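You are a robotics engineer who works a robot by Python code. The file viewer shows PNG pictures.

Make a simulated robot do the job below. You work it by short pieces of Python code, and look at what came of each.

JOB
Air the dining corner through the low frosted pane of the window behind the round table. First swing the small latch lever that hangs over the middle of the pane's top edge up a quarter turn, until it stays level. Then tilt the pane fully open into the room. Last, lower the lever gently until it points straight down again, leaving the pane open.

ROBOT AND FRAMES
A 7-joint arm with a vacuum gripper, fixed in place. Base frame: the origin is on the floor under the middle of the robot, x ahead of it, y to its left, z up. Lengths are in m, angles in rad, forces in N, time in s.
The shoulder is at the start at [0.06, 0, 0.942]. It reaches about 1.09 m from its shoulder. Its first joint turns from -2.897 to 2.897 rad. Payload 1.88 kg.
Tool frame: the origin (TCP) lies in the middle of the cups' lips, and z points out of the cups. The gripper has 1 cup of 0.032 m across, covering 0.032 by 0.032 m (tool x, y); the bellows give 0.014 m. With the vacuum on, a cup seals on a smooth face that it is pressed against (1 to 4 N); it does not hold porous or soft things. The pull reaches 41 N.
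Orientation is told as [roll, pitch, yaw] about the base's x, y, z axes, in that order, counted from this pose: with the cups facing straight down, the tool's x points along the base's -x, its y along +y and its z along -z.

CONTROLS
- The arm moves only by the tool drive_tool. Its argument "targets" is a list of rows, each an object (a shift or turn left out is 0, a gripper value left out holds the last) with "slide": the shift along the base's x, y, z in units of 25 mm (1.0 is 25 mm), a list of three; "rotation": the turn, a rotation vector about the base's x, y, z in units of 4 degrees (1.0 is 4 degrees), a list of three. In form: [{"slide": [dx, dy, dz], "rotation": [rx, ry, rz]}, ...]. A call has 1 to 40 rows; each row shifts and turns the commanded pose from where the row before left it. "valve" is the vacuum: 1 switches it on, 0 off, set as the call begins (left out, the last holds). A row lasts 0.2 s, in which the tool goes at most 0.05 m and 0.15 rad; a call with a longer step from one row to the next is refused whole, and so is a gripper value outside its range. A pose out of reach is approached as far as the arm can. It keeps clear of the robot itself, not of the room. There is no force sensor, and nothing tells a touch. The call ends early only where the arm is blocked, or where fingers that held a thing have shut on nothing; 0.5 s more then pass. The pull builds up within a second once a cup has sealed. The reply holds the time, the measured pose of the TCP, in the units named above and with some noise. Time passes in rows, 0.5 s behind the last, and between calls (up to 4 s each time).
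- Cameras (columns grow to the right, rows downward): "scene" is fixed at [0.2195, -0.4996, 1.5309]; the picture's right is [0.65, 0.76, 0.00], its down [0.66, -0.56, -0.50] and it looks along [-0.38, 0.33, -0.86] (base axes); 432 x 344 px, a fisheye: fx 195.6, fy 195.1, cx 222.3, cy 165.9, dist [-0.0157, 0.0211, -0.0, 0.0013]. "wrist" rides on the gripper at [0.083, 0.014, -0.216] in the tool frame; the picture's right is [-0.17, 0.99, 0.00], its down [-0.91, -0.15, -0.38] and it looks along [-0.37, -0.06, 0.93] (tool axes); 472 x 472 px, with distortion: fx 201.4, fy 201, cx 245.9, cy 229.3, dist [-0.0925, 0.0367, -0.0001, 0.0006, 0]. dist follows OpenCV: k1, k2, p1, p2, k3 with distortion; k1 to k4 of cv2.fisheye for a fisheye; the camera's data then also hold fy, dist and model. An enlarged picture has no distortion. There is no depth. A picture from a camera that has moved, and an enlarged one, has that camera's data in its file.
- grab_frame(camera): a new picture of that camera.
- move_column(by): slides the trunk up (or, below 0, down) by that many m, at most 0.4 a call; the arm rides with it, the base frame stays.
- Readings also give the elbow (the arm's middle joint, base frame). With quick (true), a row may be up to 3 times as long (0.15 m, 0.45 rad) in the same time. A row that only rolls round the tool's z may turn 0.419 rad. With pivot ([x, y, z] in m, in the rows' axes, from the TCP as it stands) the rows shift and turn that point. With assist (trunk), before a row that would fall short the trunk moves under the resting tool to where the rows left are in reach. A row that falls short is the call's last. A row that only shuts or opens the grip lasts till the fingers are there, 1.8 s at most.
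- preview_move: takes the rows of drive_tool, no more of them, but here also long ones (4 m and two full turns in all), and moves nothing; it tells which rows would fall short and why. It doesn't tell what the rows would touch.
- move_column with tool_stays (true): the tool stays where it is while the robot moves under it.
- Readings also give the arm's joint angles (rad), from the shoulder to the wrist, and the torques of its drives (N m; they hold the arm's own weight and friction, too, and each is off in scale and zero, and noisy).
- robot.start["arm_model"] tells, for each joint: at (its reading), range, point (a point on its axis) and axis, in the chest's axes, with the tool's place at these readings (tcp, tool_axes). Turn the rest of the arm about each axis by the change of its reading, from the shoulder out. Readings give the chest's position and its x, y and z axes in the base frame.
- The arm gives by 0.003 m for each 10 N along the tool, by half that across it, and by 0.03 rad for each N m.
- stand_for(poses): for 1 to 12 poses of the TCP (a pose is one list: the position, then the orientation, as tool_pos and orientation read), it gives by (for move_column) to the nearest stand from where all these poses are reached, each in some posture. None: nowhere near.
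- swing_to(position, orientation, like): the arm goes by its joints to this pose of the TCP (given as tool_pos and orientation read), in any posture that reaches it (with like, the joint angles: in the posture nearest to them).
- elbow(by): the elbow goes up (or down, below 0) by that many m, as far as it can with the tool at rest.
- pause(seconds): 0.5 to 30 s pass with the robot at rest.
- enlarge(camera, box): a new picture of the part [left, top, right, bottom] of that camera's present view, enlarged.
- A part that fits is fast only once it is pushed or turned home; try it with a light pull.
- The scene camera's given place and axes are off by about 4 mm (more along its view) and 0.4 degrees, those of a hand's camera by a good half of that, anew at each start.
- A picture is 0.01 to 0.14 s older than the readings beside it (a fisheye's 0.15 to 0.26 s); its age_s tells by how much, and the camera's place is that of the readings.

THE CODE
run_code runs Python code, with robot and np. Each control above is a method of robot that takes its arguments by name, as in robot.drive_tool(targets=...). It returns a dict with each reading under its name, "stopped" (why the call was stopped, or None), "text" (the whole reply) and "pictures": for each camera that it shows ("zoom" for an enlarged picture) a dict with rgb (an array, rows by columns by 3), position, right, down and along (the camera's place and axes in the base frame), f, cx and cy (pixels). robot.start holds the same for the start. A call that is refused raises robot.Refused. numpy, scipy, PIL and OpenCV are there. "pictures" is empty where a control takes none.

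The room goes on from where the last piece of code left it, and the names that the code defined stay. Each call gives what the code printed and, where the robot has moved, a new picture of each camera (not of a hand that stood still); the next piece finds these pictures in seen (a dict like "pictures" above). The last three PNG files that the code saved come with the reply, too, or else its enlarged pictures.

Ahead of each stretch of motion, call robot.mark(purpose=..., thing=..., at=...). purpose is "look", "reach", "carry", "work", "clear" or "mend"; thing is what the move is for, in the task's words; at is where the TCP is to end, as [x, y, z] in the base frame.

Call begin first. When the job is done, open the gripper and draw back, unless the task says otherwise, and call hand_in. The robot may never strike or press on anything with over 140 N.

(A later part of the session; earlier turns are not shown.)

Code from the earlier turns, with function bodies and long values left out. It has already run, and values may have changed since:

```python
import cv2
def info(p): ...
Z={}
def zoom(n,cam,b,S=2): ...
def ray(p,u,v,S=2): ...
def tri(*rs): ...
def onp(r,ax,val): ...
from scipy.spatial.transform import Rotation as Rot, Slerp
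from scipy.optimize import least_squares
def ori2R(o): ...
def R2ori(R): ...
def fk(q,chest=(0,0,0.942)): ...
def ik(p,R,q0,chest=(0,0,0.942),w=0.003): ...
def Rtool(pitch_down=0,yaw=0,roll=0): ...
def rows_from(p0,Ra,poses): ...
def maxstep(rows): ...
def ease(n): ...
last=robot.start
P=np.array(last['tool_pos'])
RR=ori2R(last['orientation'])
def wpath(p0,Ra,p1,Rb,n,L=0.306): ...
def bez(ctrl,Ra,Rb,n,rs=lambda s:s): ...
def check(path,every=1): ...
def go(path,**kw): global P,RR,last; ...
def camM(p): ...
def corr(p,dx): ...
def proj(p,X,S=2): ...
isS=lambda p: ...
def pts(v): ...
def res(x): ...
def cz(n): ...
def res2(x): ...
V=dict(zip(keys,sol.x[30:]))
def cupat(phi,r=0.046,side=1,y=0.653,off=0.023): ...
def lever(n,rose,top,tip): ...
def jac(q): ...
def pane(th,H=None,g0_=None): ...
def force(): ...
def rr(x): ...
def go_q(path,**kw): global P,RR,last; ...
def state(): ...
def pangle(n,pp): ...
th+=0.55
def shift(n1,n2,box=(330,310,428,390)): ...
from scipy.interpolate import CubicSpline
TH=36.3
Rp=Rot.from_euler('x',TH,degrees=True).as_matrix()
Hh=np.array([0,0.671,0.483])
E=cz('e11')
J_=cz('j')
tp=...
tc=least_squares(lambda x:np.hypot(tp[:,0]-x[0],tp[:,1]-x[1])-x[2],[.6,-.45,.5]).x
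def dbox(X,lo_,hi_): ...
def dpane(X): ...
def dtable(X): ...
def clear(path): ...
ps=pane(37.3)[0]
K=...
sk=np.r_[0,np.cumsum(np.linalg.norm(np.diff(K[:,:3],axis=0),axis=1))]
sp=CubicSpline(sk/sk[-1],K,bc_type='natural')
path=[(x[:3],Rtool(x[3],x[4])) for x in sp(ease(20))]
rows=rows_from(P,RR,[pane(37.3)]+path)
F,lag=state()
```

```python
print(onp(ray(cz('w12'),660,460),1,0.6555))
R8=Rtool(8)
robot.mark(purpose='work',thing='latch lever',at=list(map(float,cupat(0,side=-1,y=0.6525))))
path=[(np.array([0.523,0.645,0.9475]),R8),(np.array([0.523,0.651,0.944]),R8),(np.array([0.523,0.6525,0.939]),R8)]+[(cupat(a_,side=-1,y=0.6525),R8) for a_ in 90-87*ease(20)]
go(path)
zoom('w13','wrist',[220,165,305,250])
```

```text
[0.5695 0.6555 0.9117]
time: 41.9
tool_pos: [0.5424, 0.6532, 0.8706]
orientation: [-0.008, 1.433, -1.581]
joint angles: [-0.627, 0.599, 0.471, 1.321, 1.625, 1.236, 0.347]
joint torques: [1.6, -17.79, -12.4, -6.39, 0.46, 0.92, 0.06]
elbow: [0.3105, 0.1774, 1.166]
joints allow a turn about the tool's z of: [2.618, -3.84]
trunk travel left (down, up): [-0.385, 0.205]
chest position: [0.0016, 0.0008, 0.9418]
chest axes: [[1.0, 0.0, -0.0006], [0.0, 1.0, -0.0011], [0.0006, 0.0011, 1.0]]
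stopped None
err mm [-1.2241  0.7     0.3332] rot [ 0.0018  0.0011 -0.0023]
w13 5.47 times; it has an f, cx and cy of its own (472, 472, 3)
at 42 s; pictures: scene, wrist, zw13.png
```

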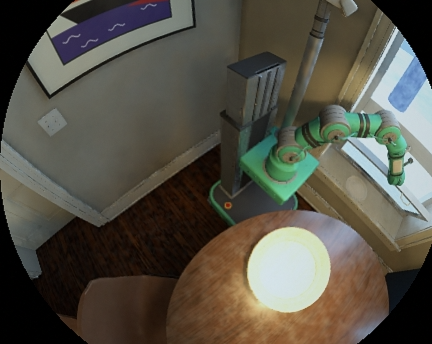

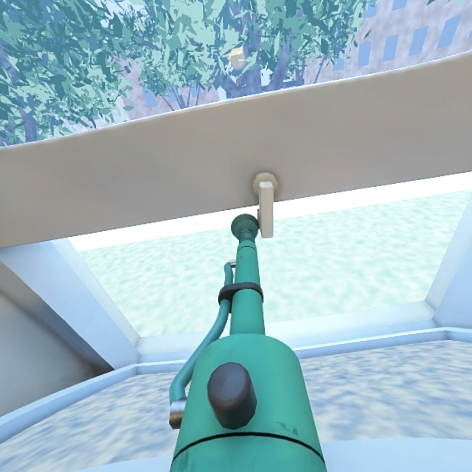

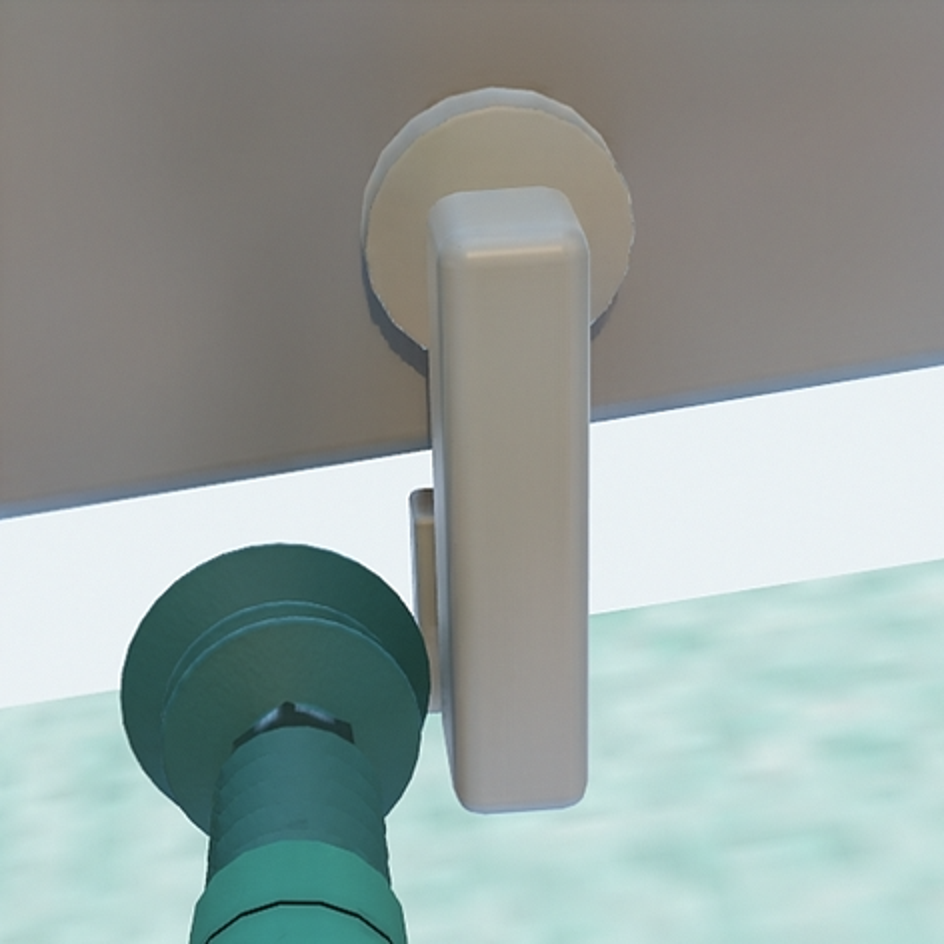

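```python
lever('w13',(500,236),(515,254),(521,808))
p=cz('w13');a_=onp(ray(p,515,254),1,0.643);b_=onp(ray(p,521,808),1,0.643);ang=np.degrees(np.arctan2(a_[0]-b_[0],a_[2]-b_[2]))
tgt=3-ang+0.2
go([(cupat(x,side=-1,y=0.6525),R8) for x in ((3+tgt)/2,tgt)])
zoom('w14','wrist',[220,165,305,250])
```

```text
w13 rose [0.5706 0.6555 0.9154] top [0.5709 0.643  0.9177] tip [0.5648 0.643  0.8587] angle 5.935497439888477
time: 42.8
tool_pos: [0.5469, 0.6523, 0.8688]
orientation: [-0.008, 1.435, -1.58]
joint angles: [-0.621, 0.613, 0.468, 1.307, 1.62, 1.237, 0.351]
joint torques: [1.75, -18.15, -12.27, -6.39, 0.53, 0.84, 0.06]
elbow: [0.3094, 0.1757, 1.1627]
joints allow a turn about the tool's z of: [2.618, -3.84]
trunk travel left (down, up): [-0.385, 0.205]
chest position: [0.0015, 0.0008, 0.9418]
chest axes: [[1.0, 0.0, -0.0006], [0.0, 1.0, -0.0011], [0.0006, 0.0011, 1.0]]
stopped None
err mm [-1.3216 -0.2     0.8453] rot [ 0.0038  0.0011 -0.0013]
w14 5.47 times; it has an f, cx and cy of its own (472, 472, 3)
at 43 s; pictures: scene, wrist, zw14.png
```

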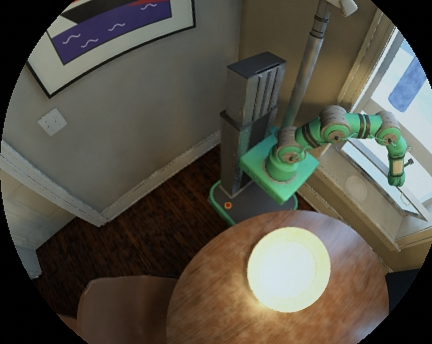

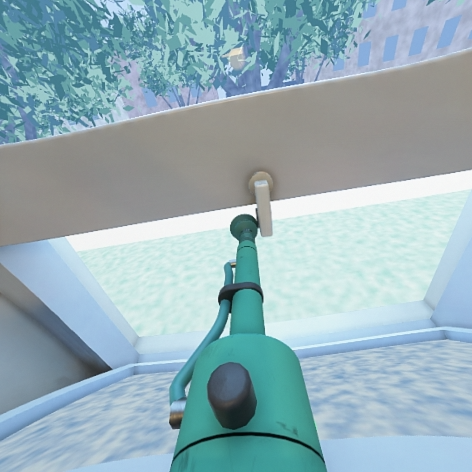

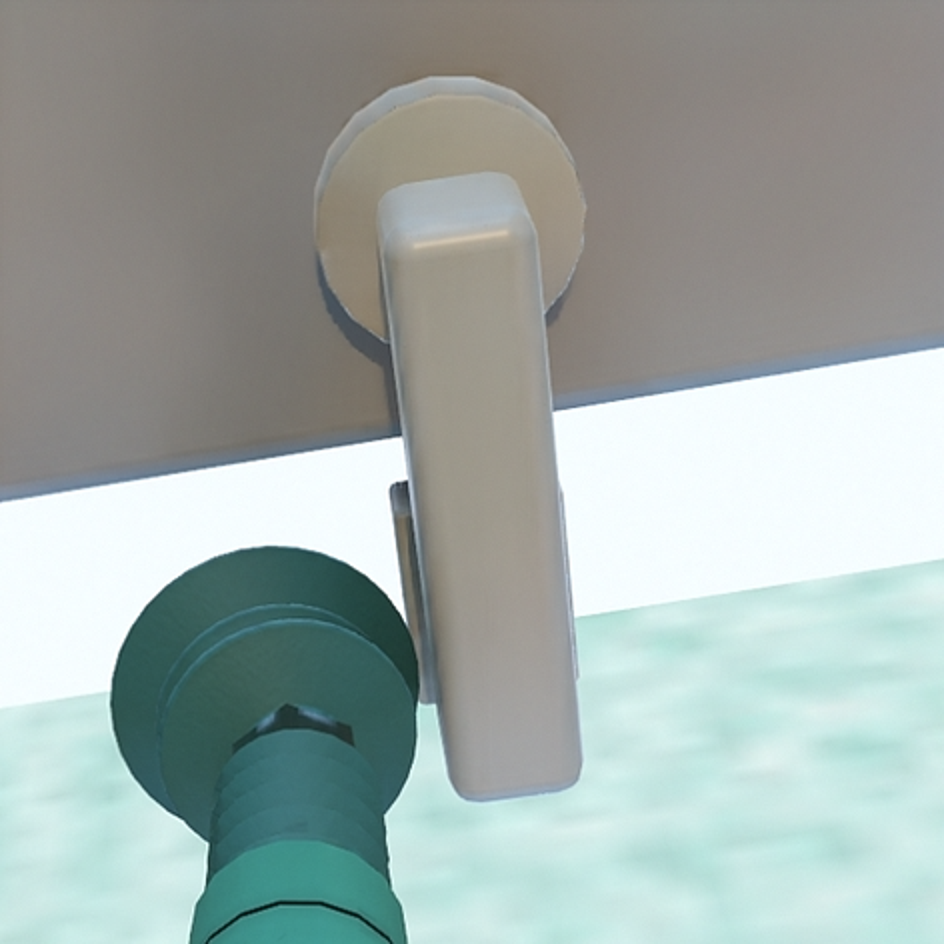

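```python
lever('w14',(451,224),(462,239),(518,795))
path=bez([P,[0.532,0.648,0.872],[0.53,0.60,0.90],[0.52,0.53,0.97]],R8,R8,9)
clear(path)
```

```text
w14 rose [0.5699 0.6555 0.9151] top [0.5701 0.643  0.9176] tip [0.5684 0.643  0.8585] angle 1.6518068565868451
[0.545 0.651 0.869] w [0.54 0.35 0.91] pane 0.029 table 0.276 [-0.62  0.6   0.47  1.32  1.62  1.24  0.35] 0.0
[0.541 0.646 0.872] w [0.54 0.34 0.91] pane 0.032 table 0.274 [-0.62  0.58  0.48  1.34  1.62  1.24  0.34] 0.0
[0.537 0.638 0.878] w [0.54 0.33 0.92] pane 0.038 table 0.269 [-0.61  0.55  0.49  1.37  1.61  1.25  0.33] 0.0
[0.533 0.624 0.888] w [0.53 0.32 0.93] pane 0.050 table 0.263 [-0.6   0.51  0.49  1.41  1.59  1.26  0.33] 0.0
[0.53  0.606 0.901] w [0.53 0.3  0.94] pane 0.068 table 0.257 [-0.57  0.46  0.5   1.45  1.57  1.28  0.33] 0.0
[0.527 0.586 0.918] w [0.53 0.28 0.96] pane 0.085 table 0.252 [-0.55  0.4   0.5   1.5   1.53  1.3   0.34] 0.0
[0.525 0.564 0.937] w [0.52 0.26 0.98] pane 0.103 table 0.250 [-0.51  0.34  0.5   1.55  1.49  1.32  0.35] 0.0
[0.522 0.545 0.955] w [0.52 0.24 1.  ] pane 0.119 table 0.251 [-0.48  0.29  0.49  1.59  1.45  1.34  0.37] 0.0
[0.52 0.53 0.97] w [0.52 0.23 1.01] pane 0.132 table 0.254 [-0.46  0.25  0.49  1.61  1.42  1.36  0.39] 0.0
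at 43 s; pictures: none, as the robot has not moved
```

```python
go_q([(cupat(tgt-1.3,side=-1,y=0.6525),R8)])
robot.mark(purpose='clear',thing='latch lever',at=[0.52,0.53,0.97])
go(bez([P,[0.532,0.648,0.872],[0.53,0.60,0.90],[0.52,0.53,0.97]],R8,R8,9),valve=0)
zoom('w15','wrist',[225,215,310,300])
zoom('e15','scene',[385,150,432,225]);shift('e11','e15')
zoom('a15','scene',[330,100,425,220])
```

```text
time: 45.6
tool_pos: [0.5203, 0.528, 0.9712]
orientation: [-0.008, 1.433, -1.577]
joint angles: [-0.454, 0.248, 0.49, 1.609, 1.415, 1.361, 0.391]
joint torques: [0.63, -13.97, -11.34, -6.41, 0.46, 1.02, 0.06]
elbow: [0.2496, 0.0934, 1.2558]
joints allow a turn about the tool's z of: [2.618, -3.84]
trunk travel left (down, up): [-0.385, 0.205]
chest position: [0.0015, 0.0005, 0.9417]
chest axes: [[1.0, 0.0001, -0.0005], [-0.0001, 1.0, -0.0008], [0.0005, 0.0008, 1.0]]
stopped None
err mm [ 0.3 -2.   1.2] rot [0.0018 0.0011 0.0017]
w15 5.44 times; it has an f, cx and cy of its own (472, 472, 3)
e15 2.83 times; it has an f, cx and cy of its own (432, 432, 3)
corner shift px (4.7 px per degree) [-0.0607 -0.0235] 0.9992128847069589
a15 1.92 times; it has an f, cx and cy of its own (432, 432, 3)
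at 46 s; pictures: scene, wrist, zw15.png, ze15.png, za15.png
```

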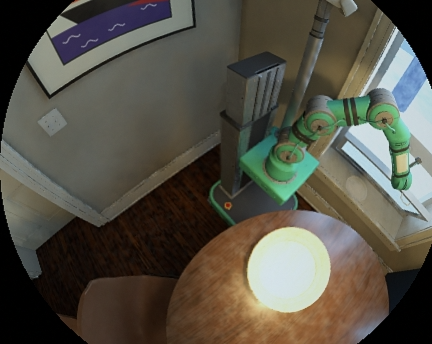

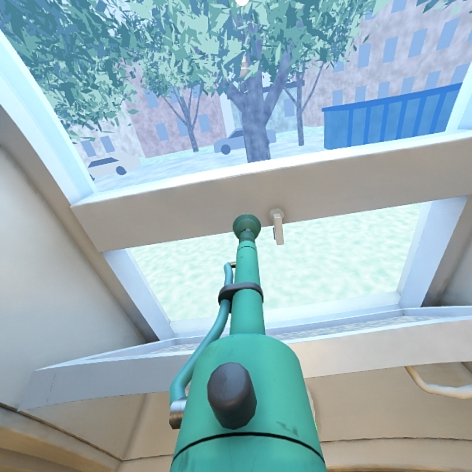

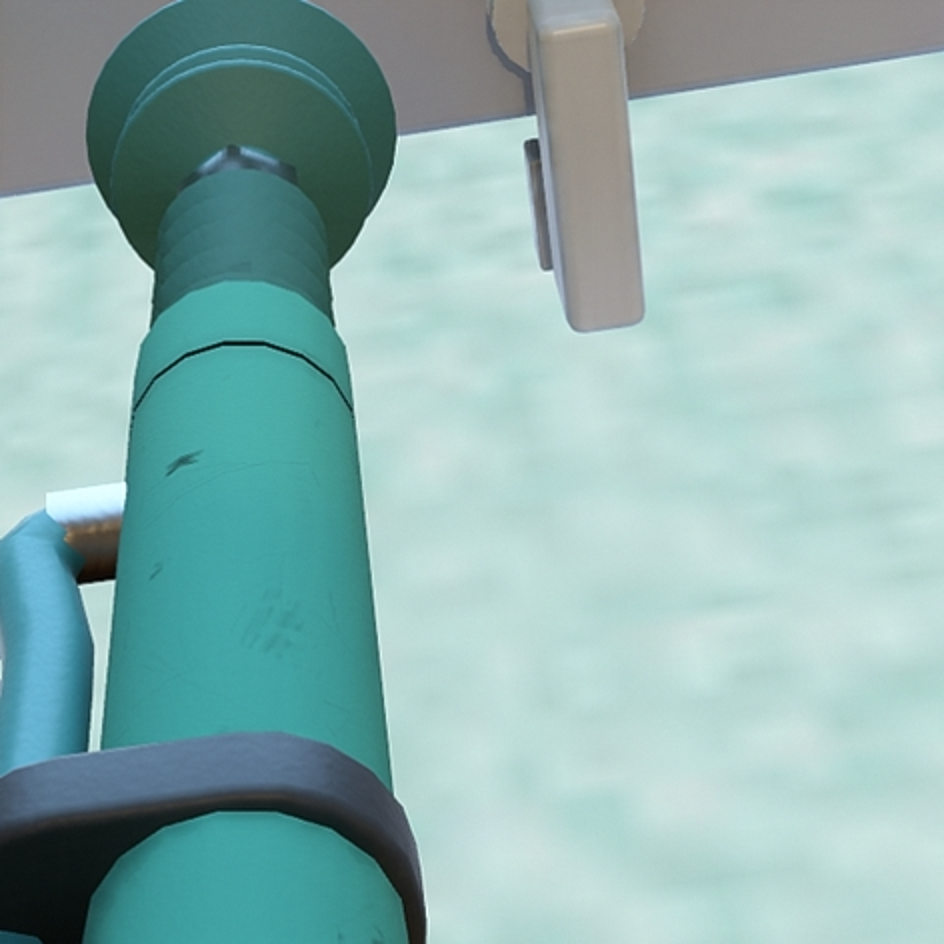

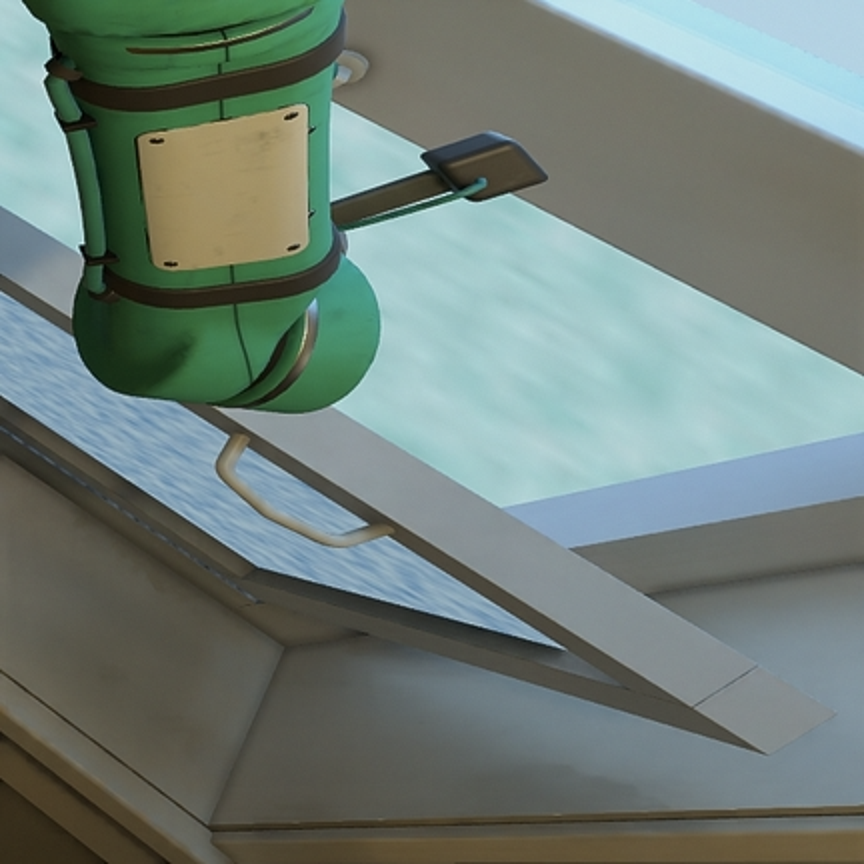

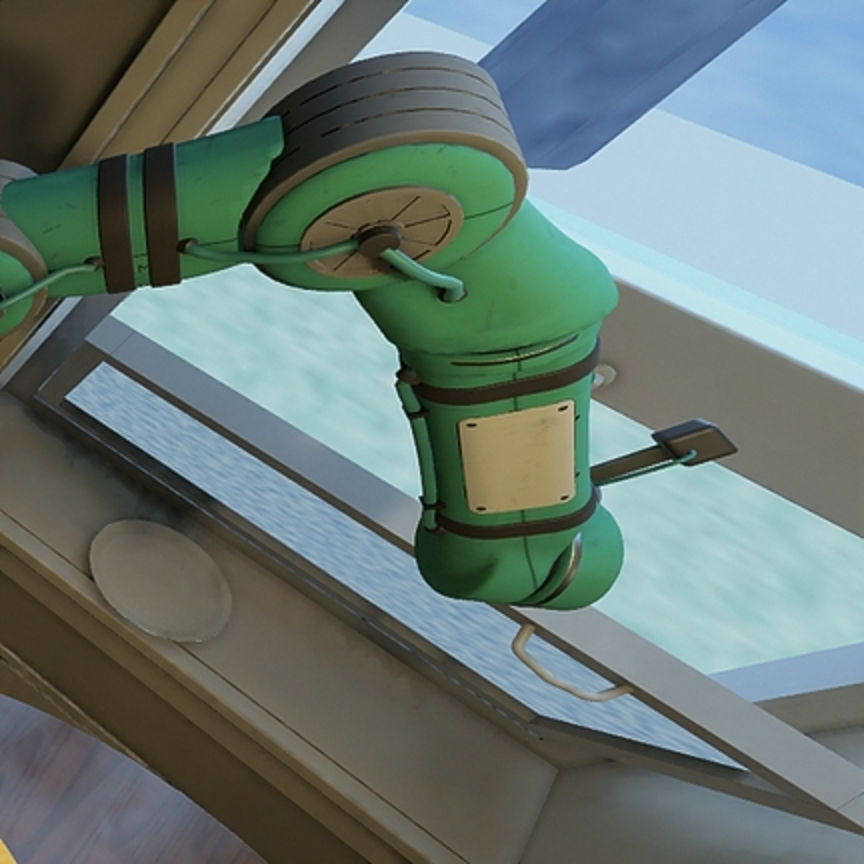

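```python
lever('w15',(568,8),(581,27),(609,327))
```

```text
w15 rose [0.5694 0.6555 0.915 ] top [0.5698 0.643  0.9176] tip [0.5695 0.643  0.8582] angle 0.24364188296006087
at 46 s; pictures: none, as the robot has not moved
```

Request:
hand_in()

```text
Handed in.
```

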